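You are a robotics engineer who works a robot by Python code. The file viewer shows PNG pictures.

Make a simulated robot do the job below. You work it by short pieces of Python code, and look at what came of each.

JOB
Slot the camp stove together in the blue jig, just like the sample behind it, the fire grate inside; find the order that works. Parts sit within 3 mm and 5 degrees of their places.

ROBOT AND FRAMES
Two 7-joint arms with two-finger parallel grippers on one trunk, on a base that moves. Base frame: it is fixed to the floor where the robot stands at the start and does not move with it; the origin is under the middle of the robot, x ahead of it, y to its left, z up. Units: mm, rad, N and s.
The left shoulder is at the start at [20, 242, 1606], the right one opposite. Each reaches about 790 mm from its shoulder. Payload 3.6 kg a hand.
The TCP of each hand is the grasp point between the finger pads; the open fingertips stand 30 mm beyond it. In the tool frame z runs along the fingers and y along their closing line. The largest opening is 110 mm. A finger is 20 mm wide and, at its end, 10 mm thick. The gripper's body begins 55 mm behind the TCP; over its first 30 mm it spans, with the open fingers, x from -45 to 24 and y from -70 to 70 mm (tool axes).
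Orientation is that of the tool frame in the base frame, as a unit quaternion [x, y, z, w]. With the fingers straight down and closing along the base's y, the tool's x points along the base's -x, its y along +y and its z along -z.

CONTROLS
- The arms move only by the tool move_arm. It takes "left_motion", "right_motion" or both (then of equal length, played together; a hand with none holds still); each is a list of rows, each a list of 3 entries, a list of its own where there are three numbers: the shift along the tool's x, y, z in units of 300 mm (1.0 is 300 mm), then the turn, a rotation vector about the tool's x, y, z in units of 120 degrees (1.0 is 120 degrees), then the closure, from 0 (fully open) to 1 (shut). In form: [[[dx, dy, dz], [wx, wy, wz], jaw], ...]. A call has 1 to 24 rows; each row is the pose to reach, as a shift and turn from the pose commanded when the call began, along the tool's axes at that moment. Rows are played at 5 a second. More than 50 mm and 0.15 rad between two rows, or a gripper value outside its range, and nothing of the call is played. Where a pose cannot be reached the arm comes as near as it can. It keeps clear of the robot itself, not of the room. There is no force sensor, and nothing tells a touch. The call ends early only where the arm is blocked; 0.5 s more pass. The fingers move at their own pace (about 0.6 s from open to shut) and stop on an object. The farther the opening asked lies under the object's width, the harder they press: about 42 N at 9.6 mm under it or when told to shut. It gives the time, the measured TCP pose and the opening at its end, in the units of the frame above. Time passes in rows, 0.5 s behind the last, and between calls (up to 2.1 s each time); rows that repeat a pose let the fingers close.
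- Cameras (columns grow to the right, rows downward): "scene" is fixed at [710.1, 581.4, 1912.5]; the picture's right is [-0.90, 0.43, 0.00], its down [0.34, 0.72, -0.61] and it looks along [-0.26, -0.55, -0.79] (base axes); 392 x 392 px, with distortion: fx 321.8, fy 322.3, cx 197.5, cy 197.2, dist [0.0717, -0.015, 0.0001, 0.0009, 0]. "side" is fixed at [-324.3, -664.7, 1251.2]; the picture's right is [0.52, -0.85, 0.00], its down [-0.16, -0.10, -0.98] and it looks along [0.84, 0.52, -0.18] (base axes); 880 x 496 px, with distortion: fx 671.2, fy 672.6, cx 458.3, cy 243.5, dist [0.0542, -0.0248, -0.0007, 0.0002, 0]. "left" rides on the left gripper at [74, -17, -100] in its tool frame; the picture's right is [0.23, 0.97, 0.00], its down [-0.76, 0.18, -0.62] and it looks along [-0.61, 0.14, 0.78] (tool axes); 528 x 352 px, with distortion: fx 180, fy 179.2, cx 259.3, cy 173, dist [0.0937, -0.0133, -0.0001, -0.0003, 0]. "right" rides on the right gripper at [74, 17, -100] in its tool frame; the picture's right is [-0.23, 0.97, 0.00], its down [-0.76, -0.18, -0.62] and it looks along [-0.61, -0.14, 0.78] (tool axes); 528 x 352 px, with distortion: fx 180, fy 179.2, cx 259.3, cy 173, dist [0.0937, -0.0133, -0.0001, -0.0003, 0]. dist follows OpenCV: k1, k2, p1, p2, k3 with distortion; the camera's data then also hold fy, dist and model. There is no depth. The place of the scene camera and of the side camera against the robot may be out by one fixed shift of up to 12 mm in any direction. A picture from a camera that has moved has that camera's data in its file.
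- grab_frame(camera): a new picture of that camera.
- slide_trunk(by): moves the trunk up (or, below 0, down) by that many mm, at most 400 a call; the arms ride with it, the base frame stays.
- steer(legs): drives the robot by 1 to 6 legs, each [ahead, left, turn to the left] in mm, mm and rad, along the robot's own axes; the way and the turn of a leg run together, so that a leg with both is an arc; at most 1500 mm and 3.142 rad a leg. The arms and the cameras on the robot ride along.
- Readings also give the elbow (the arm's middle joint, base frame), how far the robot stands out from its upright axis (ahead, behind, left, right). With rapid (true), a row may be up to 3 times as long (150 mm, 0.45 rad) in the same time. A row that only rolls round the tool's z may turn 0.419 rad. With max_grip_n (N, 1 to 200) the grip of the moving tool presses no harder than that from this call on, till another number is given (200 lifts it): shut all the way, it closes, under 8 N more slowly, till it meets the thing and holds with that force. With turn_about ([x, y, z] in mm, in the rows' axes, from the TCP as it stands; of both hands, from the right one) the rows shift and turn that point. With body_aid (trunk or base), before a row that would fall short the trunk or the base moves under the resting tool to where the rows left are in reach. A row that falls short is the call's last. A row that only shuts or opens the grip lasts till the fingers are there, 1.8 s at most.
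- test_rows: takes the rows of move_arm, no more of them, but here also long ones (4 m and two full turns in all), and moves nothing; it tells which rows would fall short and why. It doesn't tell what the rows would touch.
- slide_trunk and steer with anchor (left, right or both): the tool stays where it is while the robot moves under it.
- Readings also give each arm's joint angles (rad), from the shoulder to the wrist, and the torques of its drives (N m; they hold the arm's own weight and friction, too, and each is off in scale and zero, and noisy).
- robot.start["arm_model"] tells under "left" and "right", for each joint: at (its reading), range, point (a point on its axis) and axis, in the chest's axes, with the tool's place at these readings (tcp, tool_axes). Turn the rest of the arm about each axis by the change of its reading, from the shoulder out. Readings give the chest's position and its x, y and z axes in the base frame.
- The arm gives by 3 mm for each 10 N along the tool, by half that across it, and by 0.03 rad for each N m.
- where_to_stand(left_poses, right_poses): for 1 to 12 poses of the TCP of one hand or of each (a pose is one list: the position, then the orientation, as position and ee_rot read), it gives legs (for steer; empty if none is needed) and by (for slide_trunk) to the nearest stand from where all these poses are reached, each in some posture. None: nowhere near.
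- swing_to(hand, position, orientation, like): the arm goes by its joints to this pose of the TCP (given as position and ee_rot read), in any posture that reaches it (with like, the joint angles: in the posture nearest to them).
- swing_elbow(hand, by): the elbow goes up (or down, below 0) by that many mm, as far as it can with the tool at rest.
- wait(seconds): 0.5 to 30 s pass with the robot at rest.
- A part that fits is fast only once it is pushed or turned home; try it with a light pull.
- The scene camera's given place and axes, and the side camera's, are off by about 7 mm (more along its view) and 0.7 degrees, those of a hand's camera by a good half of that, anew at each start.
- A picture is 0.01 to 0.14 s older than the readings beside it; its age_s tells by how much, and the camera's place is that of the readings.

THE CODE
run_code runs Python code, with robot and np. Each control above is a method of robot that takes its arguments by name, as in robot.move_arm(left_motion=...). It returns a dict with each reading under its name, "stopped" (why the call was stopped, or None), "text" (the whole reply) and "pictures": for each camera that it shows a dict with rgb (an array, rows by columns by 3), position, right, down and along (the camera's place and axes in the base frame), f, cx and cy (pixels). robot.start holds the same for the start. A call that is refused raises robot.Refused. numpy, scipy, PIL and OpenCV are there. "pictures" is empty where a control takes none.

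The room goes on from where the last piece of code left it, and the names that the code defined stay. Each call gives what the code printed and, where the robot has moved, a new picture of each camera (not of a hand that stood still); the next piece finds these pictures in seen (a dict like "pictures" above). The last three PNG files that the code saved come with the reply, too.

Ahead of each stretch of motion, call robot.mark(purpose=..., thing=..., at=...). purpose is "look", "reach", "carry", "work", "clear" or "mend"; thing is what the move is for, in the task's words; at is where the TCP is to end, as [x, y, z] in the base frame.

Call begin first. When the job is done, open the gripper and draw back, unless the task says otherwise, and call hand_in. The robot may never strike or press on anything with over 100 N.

Request:
begin()

```text
The code runs in /workdir/runs/start0.
t: 0.0
left_position: [392.1, 125.3, 1113.8]
left_ee_rot: [0.001, 1.0, 0.0, 0.0]
left_width: 110.1
left_joint angles: [0.22, -0.072, -0.293, 1.426, 0.677, -2.035, 0.981]
left_joint torques: [7.31, -2.7, -0.25, 3.76, 0.07, 0.0, -0.07]
left_elbow: [116.3, 211.7, 1308.1]
right_position: [323.8, -584.9, 1286.7]
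right_ee_rot: [0.001, 1.0, 0.001, 0.0]
right_width: 109.9
right_joint angles: [-0.056, 1.112, 0.168, 1.515, 1.773, -2.012, 0.545]
right_joint torques: [5.84, 19.9, 5.18, 4.57, 0.34, -0.17, 0.13]
right_elbow: [38.5, -523.1, 1469.3]
trunk travel left (down, up): [-719.0, 44.0]
robot x, y, heading: [1.0, -0.0, -0.0]
stands out: [451.0, 270.0, 298.0, 656.0]
chest position: [-0.4, -1.6, 1605.6]
chest axes: [[1.0, 0.0, -0.0009], [0.0, 1.0, 0.0002], [0.0009, -0.0002, 1.0]]
at 0 s; pictures: scene, right, left, side
```

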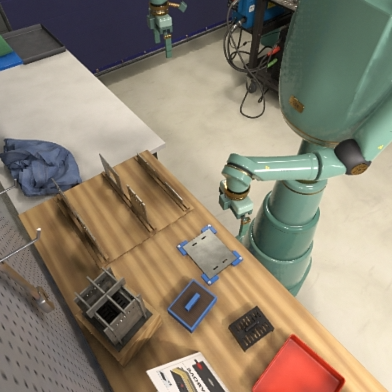

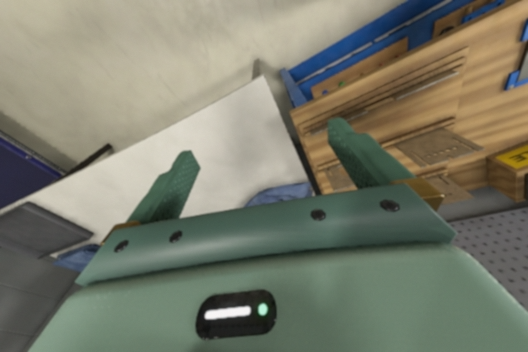

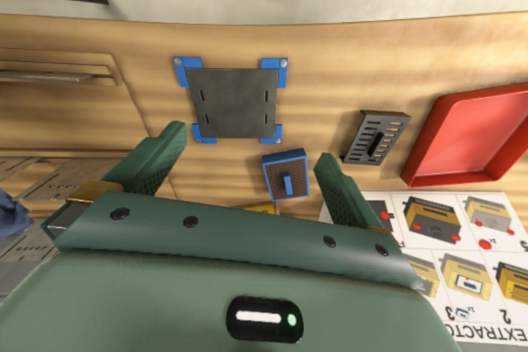

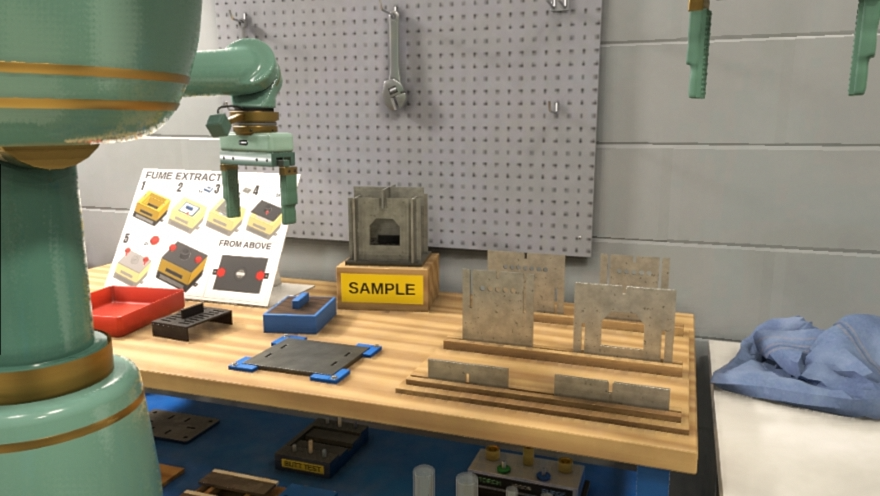

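```python
from PIL import Image
import cv2, json, os
print(os.getcwd())
st = robot.start
print(st.keys())
for k,v in st['pictures'].items():
    print(k, {a:(b if a!='rgb' else b.shape) for a,b in v.items()})
print(st['arm_model'])
def crop(img, box, s, name):
    x0,y0,x1,y1 = box
    c = cv2.resize(img[y0:y1,x0:x1], None, fx=s, fy=s, interpolation=cv2.INTER_CUBIC)
    Image.fromarray(c).save(name)
P = st['pictures']
crop(P['side']['rgb'], (320,170,720,450), 3.5, 'a.png')
crop(P['scene']['rgb'], (40,130,290,380), 5, 'b.png')
crop(P['left']['rgb'], (150,40,450,230), 4.5, 'c.png')
```

```text
/workdir/runs/start0
dict_keys(['stopped', 'text', 't', 'left_position', 'left_ee_rot', 'left_width', 'left_joint angles', 'left_joint torques', 'left_elbow', 'right_position', 'right_ee_rot', 'right_width', 'right_joint angles', 'right_joint torques', 'right_elbow', 'trunk travel left (down, up)', 'robot x, y, heading', 'stands out', 'chest position', 'chest axes', 'pictures', 'arm_model'])
scene {'position': array([ 710.1,  581.4, 1912.5]), 'right': array([-0.9044,  0.4266,  0.    ]), 'down': array([ 0.3381,  0.7167, -0.6099]), 'along': array([-0.2602, -0.5516, -0.7925]), 'f': 321.8, 'cx': 197.5, 'cy': 197.2, 'fy': 322.3, 'dist': array([ 0.0717, -0.015 ,  0.0001,  0.0009,  0.    ]), 'model': 'radial', 'age_s': 0.122, 'rgb': (392, 392, 3)}
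right {'position': array([ 250.2, -568.5, 1388.5]), 'right': array([2.268e-01, 9.739e-01, 2.000e-04]), 'down': array([ 0.7622, -0.1776,  0.6226]), 'along': array([ 0.6064, -0.141 , -0.7825]), 'f': 180.0, 'cx': 259.3, 'cy': 173.0, 'fy': 179.2, 'dist': array([ 0.0937, -0.0133, -0.0001, -0.0003,  0.    ]), 'model': 'radial', 'age_s': 0.099, 'rgb': (352, 528, 3)}
left {'position': array([ 318.9,  106.9, 1214.2]), 'right': array([-2.291e-01,  9.734e-01,  7.000e-04]), 'down': array([0.762 , 0.1789, 0.6224]), 'along': array([ 0.6057,  0.1432, -0.7827]), 'f': 180.0, 'cx': 259.3, 'cy': 173.0, 'fy': 179.2, 'dist': array([ 0.0937, -0.0133, -0.0001, -0.0003,  0.    ]), 'model': 'radial', 'age_s': 0.102, 'rgb': (352, 528, 3)}
side {'position': array([-324.3, -664.7, 1251.2]), 'right': array([ 0.5242, -0.8516,  0.    ]), 'down': array([-0.1564, -0.0962, -0.983 ]), 'along': array([ 0.8371,  0.5153, -0.1836]), 'f': 671.2, 'cx': 458.3, 'cy': 243.5, 'fy': 672.6, 'dist': array([ 0.0542, -0.0248, -0.0007,  0.0002,  0.    ]), 'model': 'radial', 'age_s': 0.113, 'rgb': (496, 880, 3)}
{'left': {'at': [0.22044, -0.07086, -0.29252, 1.42506, 0.67719, -2.03436, 0.9807], 'range': [[-1.15192, 2.96706], [-0.40143, 2.56563], [-2.56563, 2.56563], [0.03491, 2.51327], [-2.86234, 2.86234], [-2.86234, 2.86234], [-3.00197, 3.00197]], 'point': [[19.6, 174.0, 0.2], [19.6, 242.1, 0.2], [40.0, 235.4, -90.9], [114.8, 211.6, -296.8], [204.9, 183.6, -317.9], [391.3, 125.8, -301.1], [391.3, 125.8, -356.1]], 'axis': [[0.0, -1.0, 0.0002], [0.9757, 0.0, 0.219], [-0.2184, 0.0709, 0.9733], [-0.2961, -0.9551, 0.0032], [-0.9517, 0.2948, -0.0859], [-0.7199, -0.4817, 0.4997], [-0.0008, 0.0003, 1.0]], 'slides': [False, False, False, False, False, False, False], 'tcp': [391.5, 125.8, -491.1], 'tool_axes': [[-1.0, 0.0, -0.0008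], [0.0, 1.0, -0.0003], [0.0008, -0.0003, -1.0]]}, 'right': {'at': [-0.0555, 1.11143, 0.16825, 1.51477, 1.77413, -2.01219, 0.54437], 'range': [[-1.15192, 2.96706], [-0.40143, 2.56563], [-2.56563, 2.56563], [0.03491, 2.51327], [-2.86234, 2.86234], [-2.86234, 2.86234], [-3.00197, 3.00197]], 'point': [[19.6, -173.3, 0.3], [19.6, -241.3, 0.3], [17.3, -325.3, -41.1], [40.9, -523.2, -135.0], [129.8, -560.6, -141.5], [323.6, -584.9, -127.7], [323.6, -585.0, -182.7]], 'axis': [[0.0, -1.0, 0.0002], [-0.9985, 0.0, 0.0552], [-0.0245, -0.8964, -0.4425], [-0.1184, -0.437, 0.8917], [0.9897, -0.1242, 0.0705], [0.4479, -0.7413, -0.4999], [0.0003, -0.0002, -1.0]], 'slides': [False, False, False, False, False, False, False], 'tcp': [323.7, -585.0, -317.7], 'tool_axes': [[-1.0, 0.001, -0.0003], [0.001, 1.0, -0.0002], [0.0003, -0.0002, -1.0]]}}
at 0 s; pictures: a.png, b.png, c.png
```

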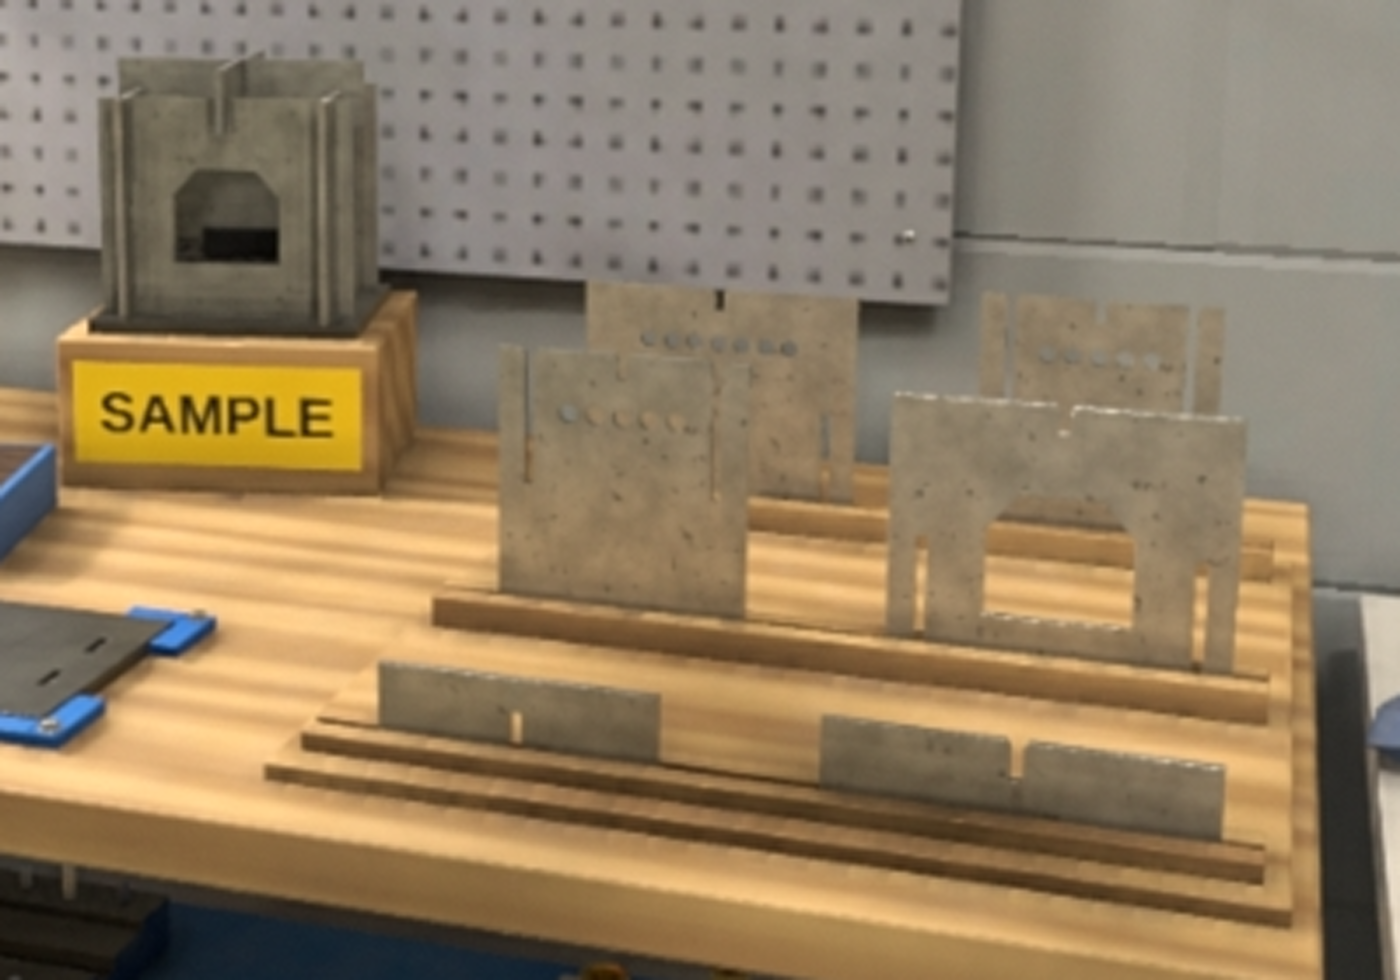

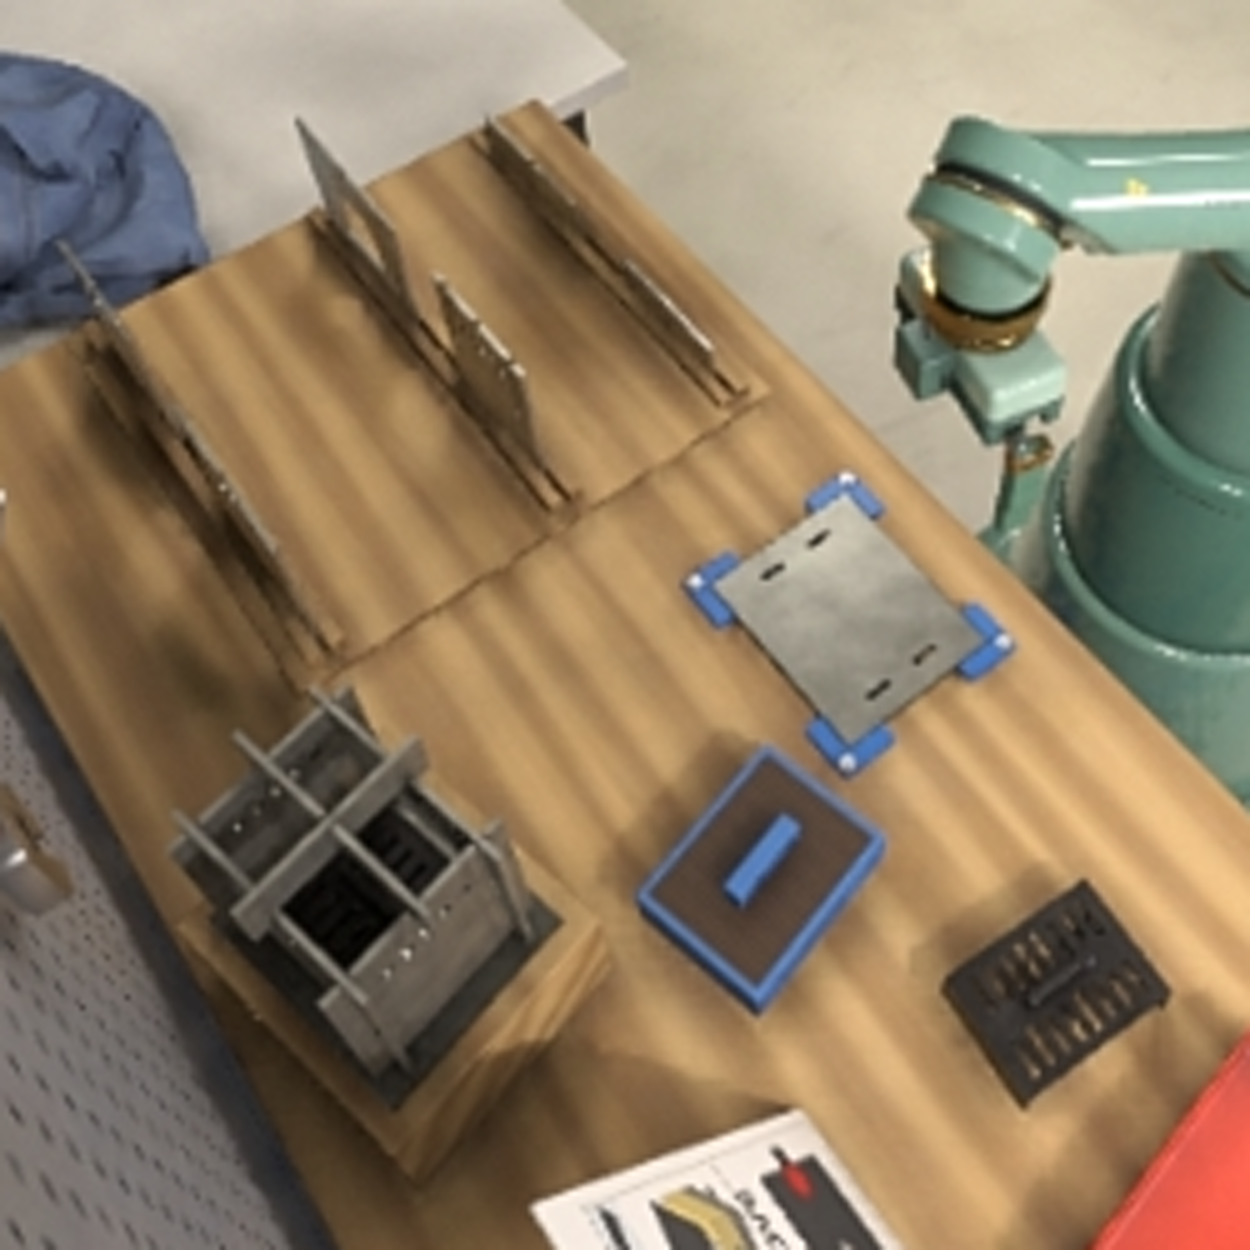

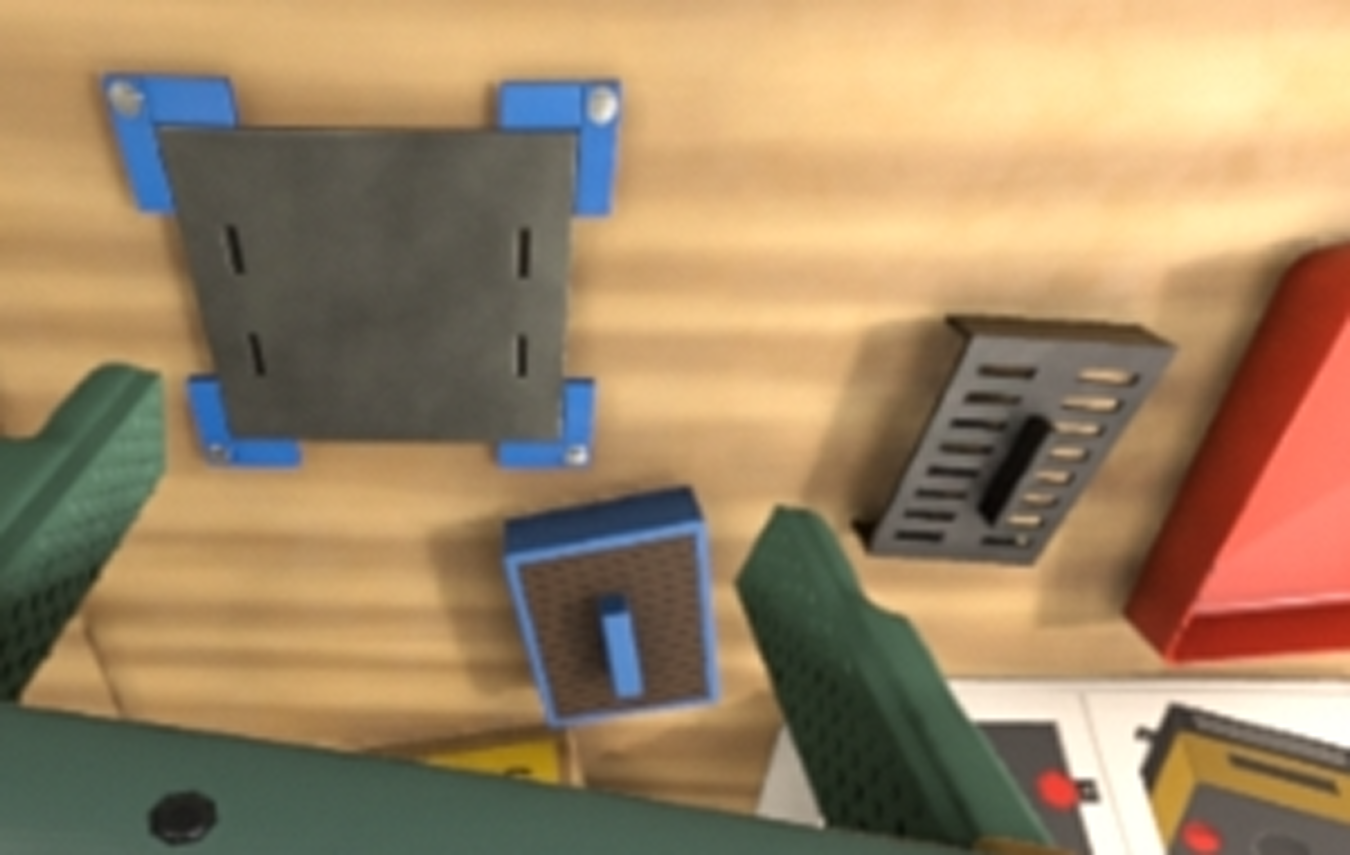

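```python
from scipy.spatial.transform import Rotation as Rot
from scipy.optimize import least_squares
import pickle, copy
def camR(c): return np.array([c['right'],c['down'],c['along']],float)
def K(c): return np.array([[c['f'],0,c['cx']],[0,c['fy'],c['cy']],[0,0,1.]])
def proj(c,X):
    X=np.atleast_2d(np.array(X,float)); p=(X-c['position'])@camR(c).T
    x=p[:,0]/p[:,2]; y=p[:,1]/p[:,2]; k1,k2,p1,p2,k3=c['dist']; r2=x*x+y*y
    d=1+k1*r2+k2*r2*r2+k3*r2**3
    xd=x*d+2*p1*x*y+p2*(r2+2*x*x); yd=y*d+p1*(r2+2*y*y)+2*p2*x*y
    return np.stack([c['f']*xd+c['cx'],c['fy']*yd+c['cy']],1)
def ray(c,uv):
    uv=np.array(uv,float).reshape(-1,1,2)
    n=cv2.undistortPointsIter(uv,K(c),np.array(c['dist'],float),None,None,(cv2.TERM_CRITERIA_COUNT|cv2.TERM_CRITERIA_EPS,100,1e-10)).reshape(-1,2)
    d=np.c_[n,np.ones(len(n))]@camR(c); return d/np.linalg.norm(d,axis=1)[:,None]
def onplane(c,uv,val,ax=2):
    d=ray(c,uv); t=(val-c['position'][ax])/d[:,ax]; return c['position']+d*t[:,None]
def tri(obs):
    A=np.zeros((3,3));b=np.zeros(3)
    for c,uv in obs:
        d=ray(c,uv)[0]; M=np.eye(3)-np.outer(d,d); A+=M; b+=M@c['position']
    X=np.linalg.solve(A,b)
    return X,[np.round(proj(c,X)[0]-uv,1) for c,uv in obs]
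np.set_printoptions(precision=2,suppress=True,linewidth=160)
def uncrop(box,s,pts): return (np.array(pts,float)+0.5)/s-0.5+np.array(box[:2])
from PIL import ImageDraw
def gcrop(img,box,s,name,step=10,pts=None,lines=None,gamma=None):
    x0,y0,x1,y1=box
    im=img[y0:y1,x0:x1]
    if gamma: im=(255*(im/255.)**gamma).astype(np.uint8)
    c=cv2.resize(im,None,fx=s,fy=s,interpolation=cv2.INTER_CUBIC)
    I=Image.fromarray(c); d=ImageDraw.Draw(I)
    f=lambda p:((p[0]-x0+0.5)*s-0.5,(p[1]-y0+0.5)*s-0.5)
    if step:
        for x in range((x0//step+1)*step,x1,step):
            X=f((x,0))[0]; d.line([X,0,X,8],fill=(255,255,0)); d.text((X+2,8),str(x),fill=(255,255,0))
        for y in range((y0//step+1)*step,y1,step):
            Y=f((0,y))[1]; d.line([0,Y,8,Y],fill=(255,255,0)); d.text((10,Y-5),str(y),fill=(255,255,0))
    if pts is not None:
        for p in pts:
            X,Y=f(p); d.line([X-4,Y,X+4,Y],fill=(255,0,0)); d.line([X,Y-4,X,Y+4],fill=(255,0,0))
    if lines is not None:
        for L in lines:
            d.line([f(p) for p in L],fill=(255,0,0),width=1)
    if name: I.save(name)
    return I
# frames to average noise
for cam in ['side','scene','left','right']:
    ims=[robot.grab_frame(camera=cam)['pictures'][cam]['rgb'].astype(float) for _ in range(3)]
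    print(cam, np.std(ims[0]-ims[1]))
gcrop(P['side']['rgb'],(140,270,400,400),5.5,'a.png')
gcrop(P['side']['rgb'],(330,175,450,285),11,'b.png',gamma=0.7)
gcrop(P['scene']['rgb'],(65,255,175,370),11,'c.png',gamma=0.6)
```

```text
side 1.1262893511010033
scene 1.0894201690445555
left 1.0748666967332512
right 3.651890121570322
at 0 s; pictures: a.png, b.png, c.png
```

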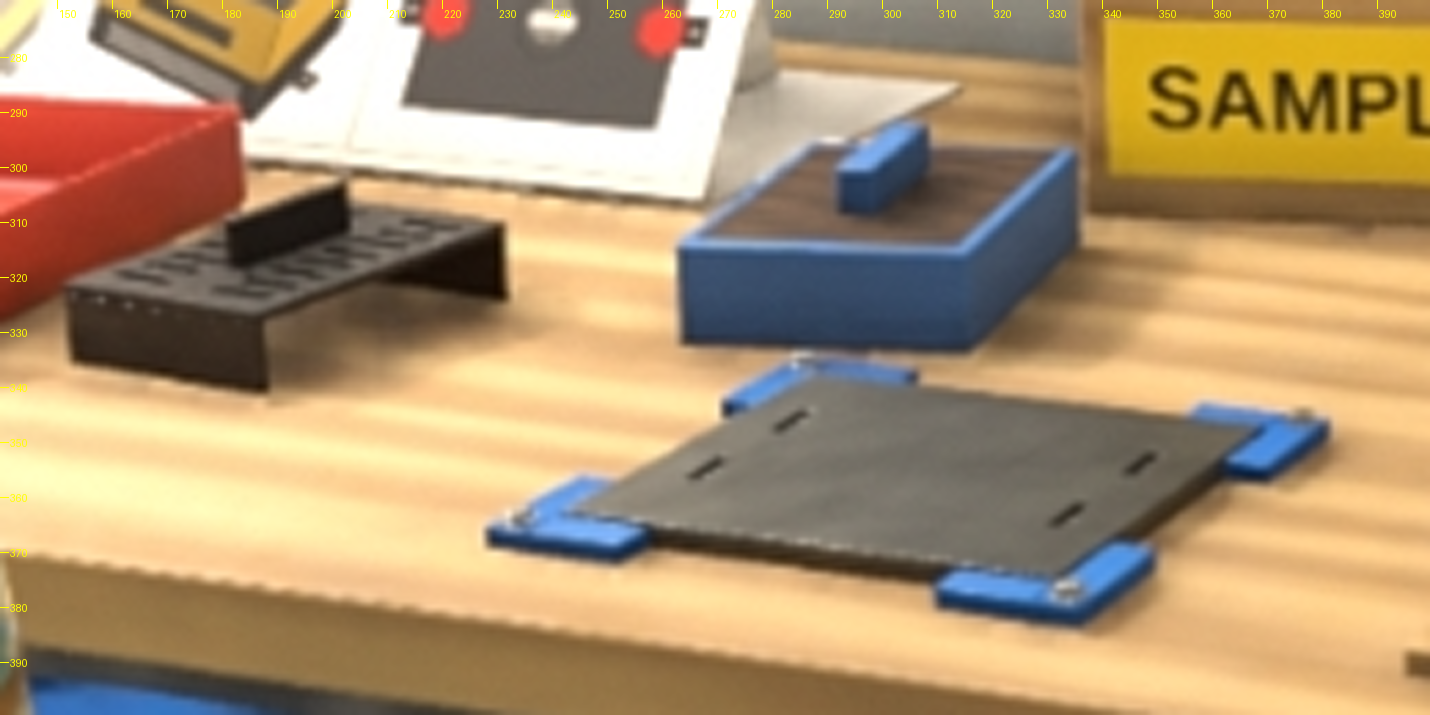

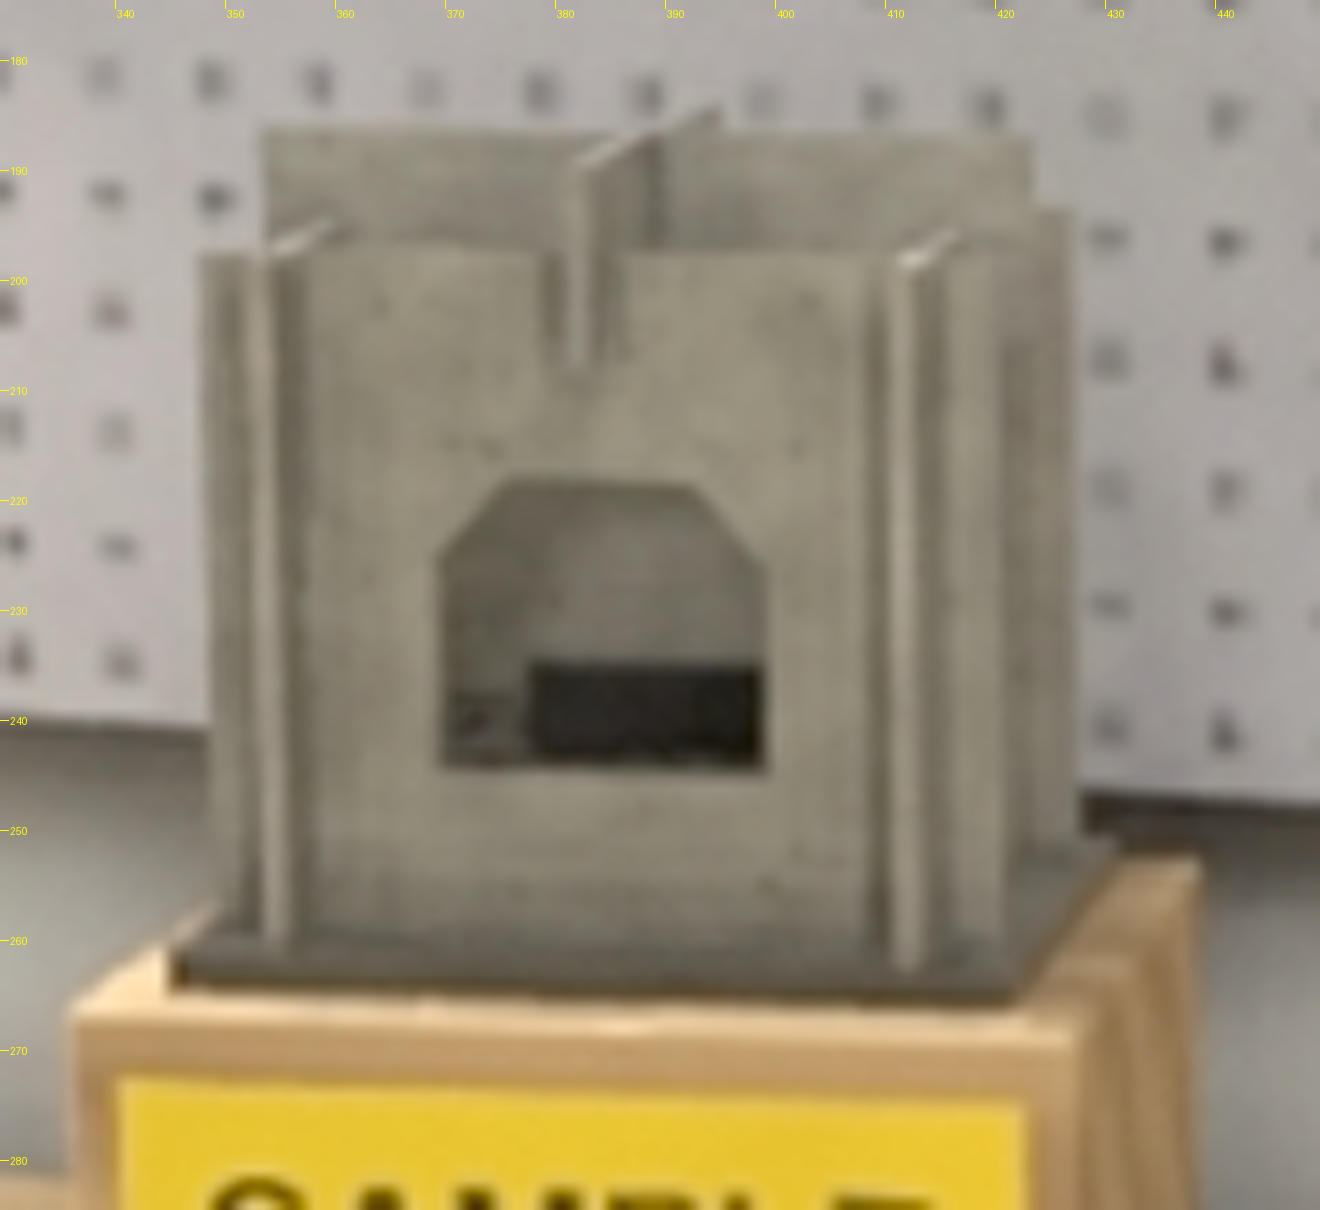

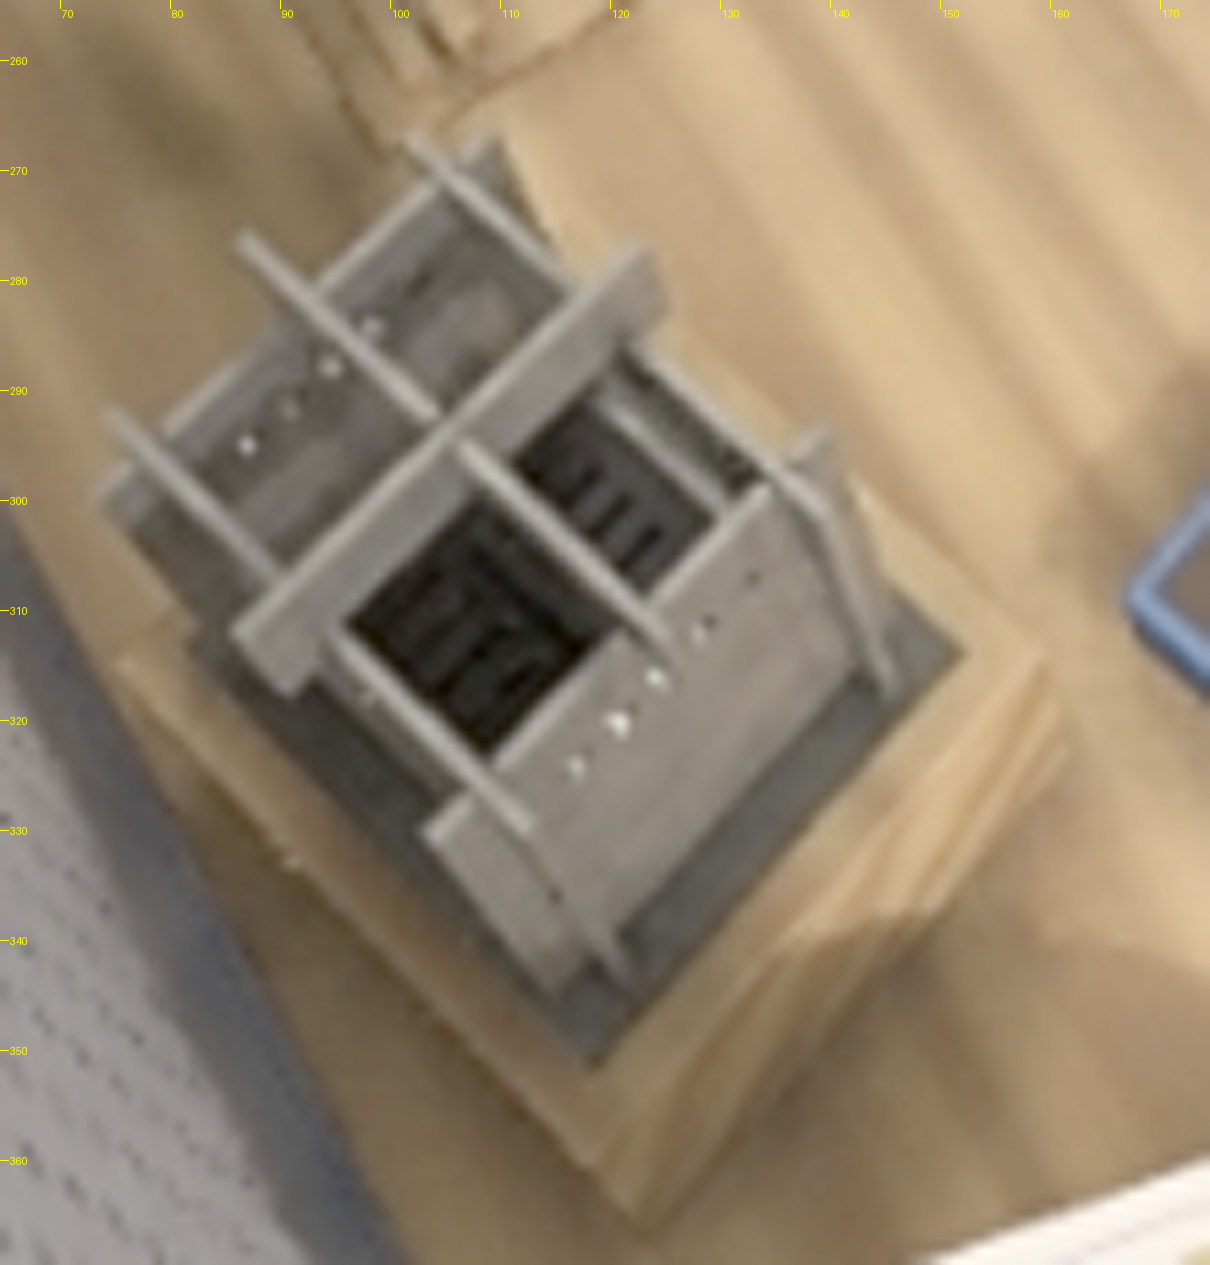

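```python
L0,SC,SD,R0=P['left'],P['scene'],P['side'],P['right']
def avg(cam,n=8):
    return np.clip(np.mean([robot.grab_frame(camera=cam)['pictures'][cam]['rgb'].astype(float) for _ in range(n)],0)+0.5,0,255).astype(np.uint8)
for k in ['left','scene','side','right']:
    P[k]['avg']=avg(k)
names=['sNR','sFR','sNL','sFL','bNR','bNL','bFR','bFL']
l=uncrop((150,40),4.5,[(234,250),(257,355),(524,252),(521,355),(125,97),(602,103),(217,453),(576,455)])
sc=uncrop((40,130),5,[(819,540),(772,572),(924,655),(877,690),(846,480),(1003,640),(696,582),(847,762)])
sd=uncrop((140,270),5.5,[(1066,515),(1141,464),(706,468),(791,421),(1066,590),(521,516),(1303,414),(803,360)])
for i,n in enumerate(names):
    print(n,tri([(L0,l[i]),(SC,sc[i]),(SD,sd[i])]), tri([(L0,l[i]),(SD,sd[i])])[0])
gcrop(SD['avg'],(450,240,580,365),10,'a.png')
gcrop(SD['avg'],(565,245,695,375),10,'b.png')
gcrop(SD['avg'],(400,345,700,440),5,'c.png')
```

```text
sNR (array([431.82,  32.89, 871.3 ]), [array([ 2.1, -1.4]), array([-1.1, -0.7]), array([-0.4, -0.3])]) [433.15  30.77 871.81]
sFR (array([474.05,  42.38, 870.98]), [array([ 1.6, -0.6]), array([-1. , -0.7]), array([-0.8,  0.2])]) [474.78  40.28 871.87]
sNL (array([405.08, 146.84, 870.9 ]), [array([ 3.8, -1.2]), array([-1.4, -1. ]), array([0.7, 0.6])]) [404.85 142.75 873.7 ]
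sFL (array([446.78, 156.03, 870.75]), [array([ 3.3, -0.5]), array([-1.3, -1.2]), array([0.3, 0.8])]) [445.43 151.28 874.44]
bNR (array([390.27,  -4.84, 871.08]), [array([ 2. , -1.9]), array([-1.1, -0.4]), array([-0.3, -0.5])]) [391.92  -6.47 871.03]
bNL (array([350.12, 161.18, 871.27]), [array([ 4.6, -2.6]), array([-1.6, -0.7]), array([1. , 0.5])]) [351.3  157.84 872.85]
bFR (array([527.61,  26.  , 872.03]), [array([1. , 0.3]), array([-1. , -0.9]), array([-1.8,  1. ])]) [527.82  23.52 873.44]
bFL (array([488.61, 193.84, 870.96]), [array([3.1, 0. ]), array([-1.2, -1.4]), array([0.4, 1.3])]) [485.18 187.55 876.26]
at 0 s; pictures: a.png, b.png, c.png
```

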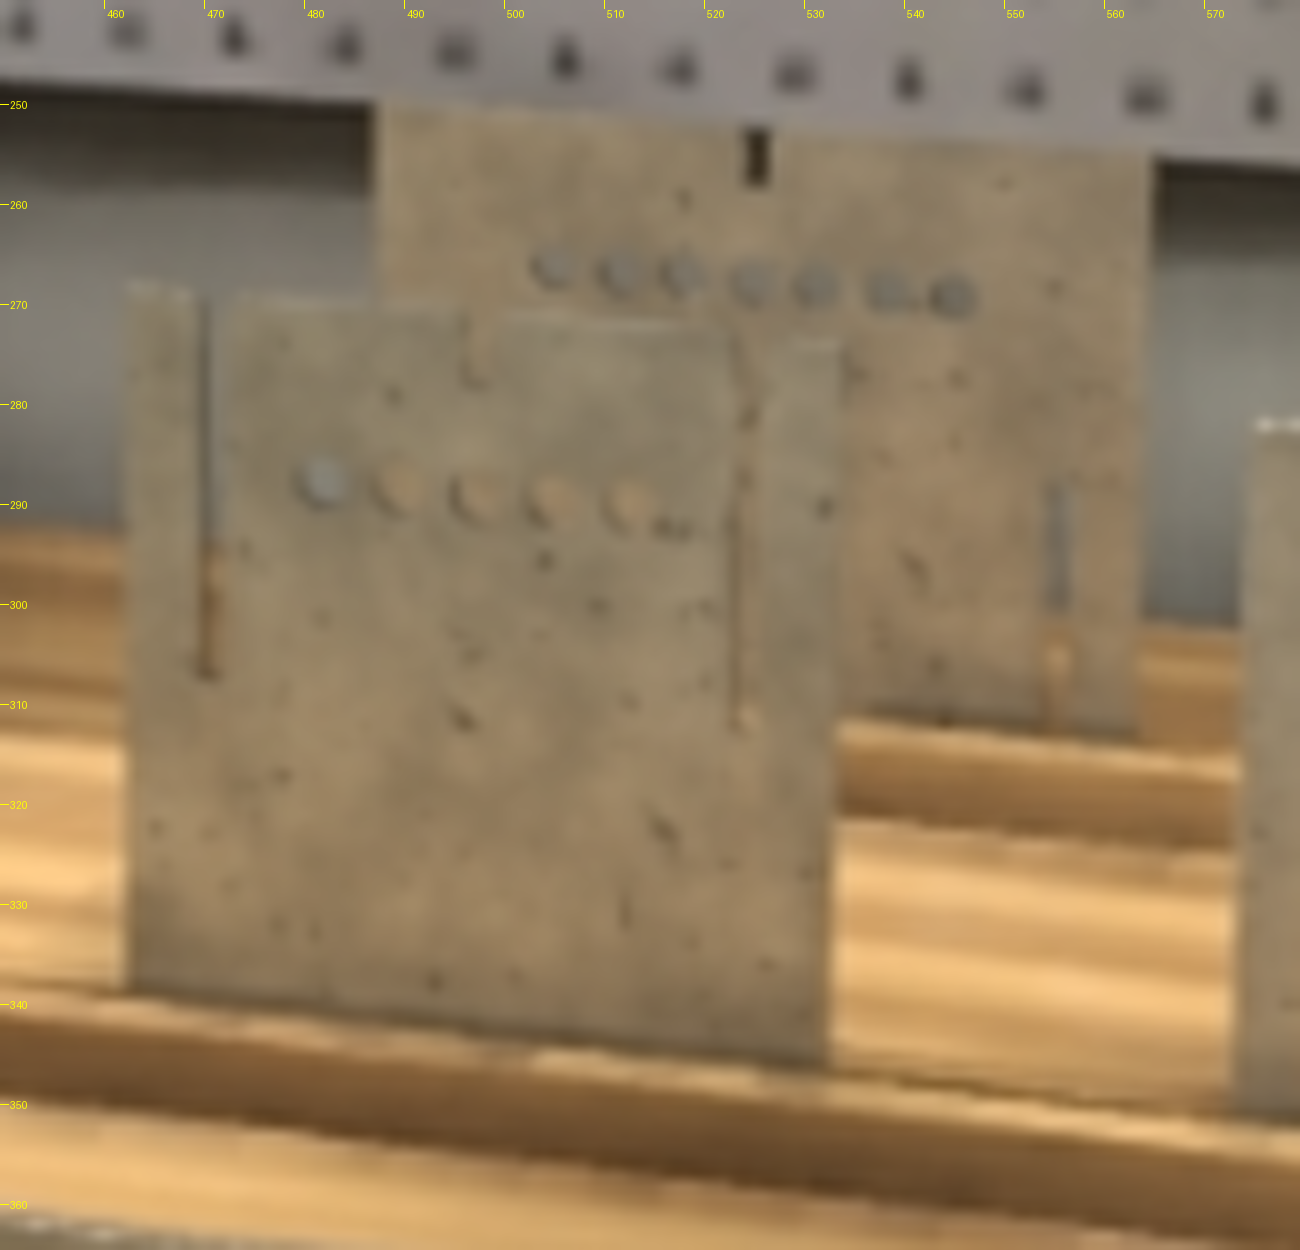

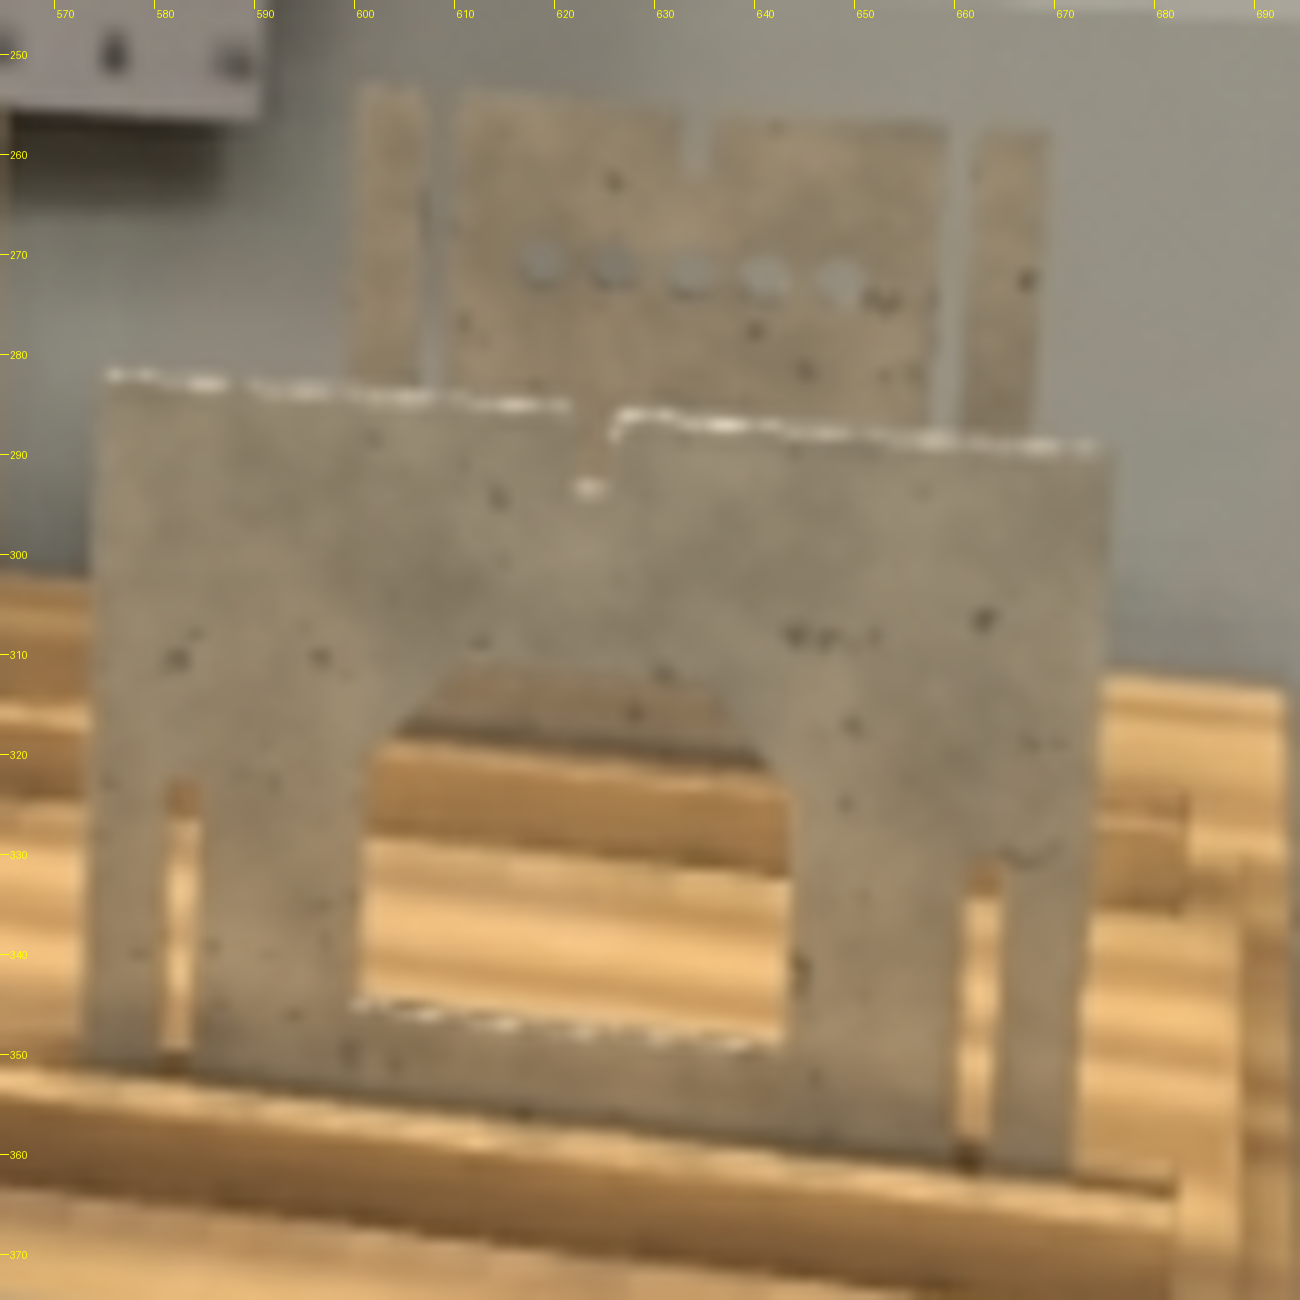

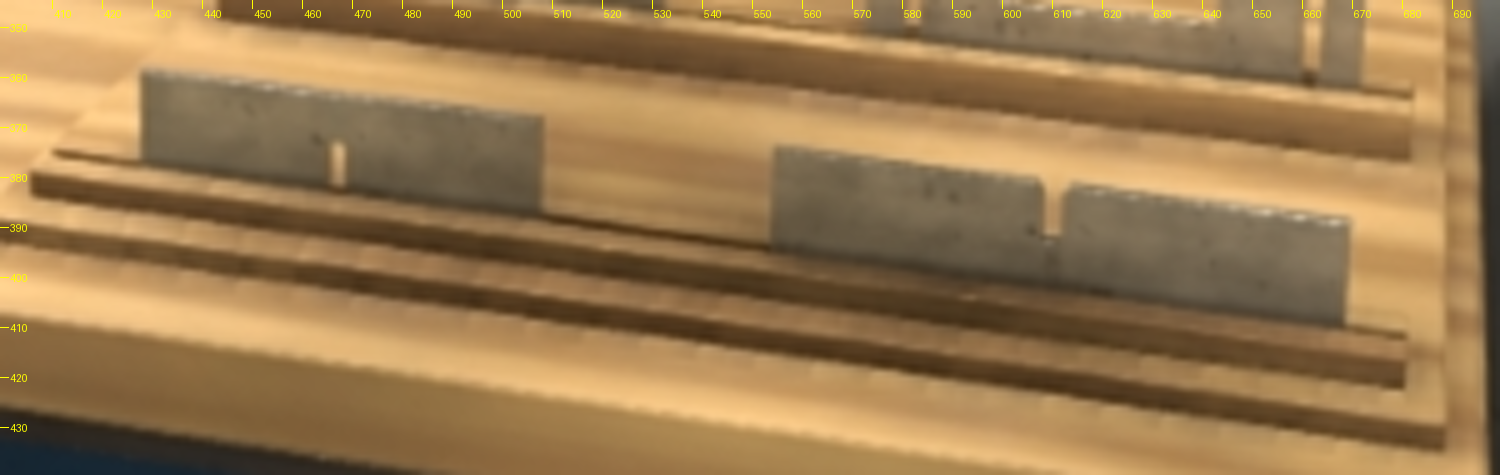

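```python
gcrop(SC['avg'],(90,145,200,245),12,'a.png')
gcrop(SC['avg'],(40,165,130,275),12,'b.png')
gcrop(R0['avg'],(280,20,528,220),5.5,'c.png')
```

```text
at 0 s; pictures: a.png, b.png, c.png
```

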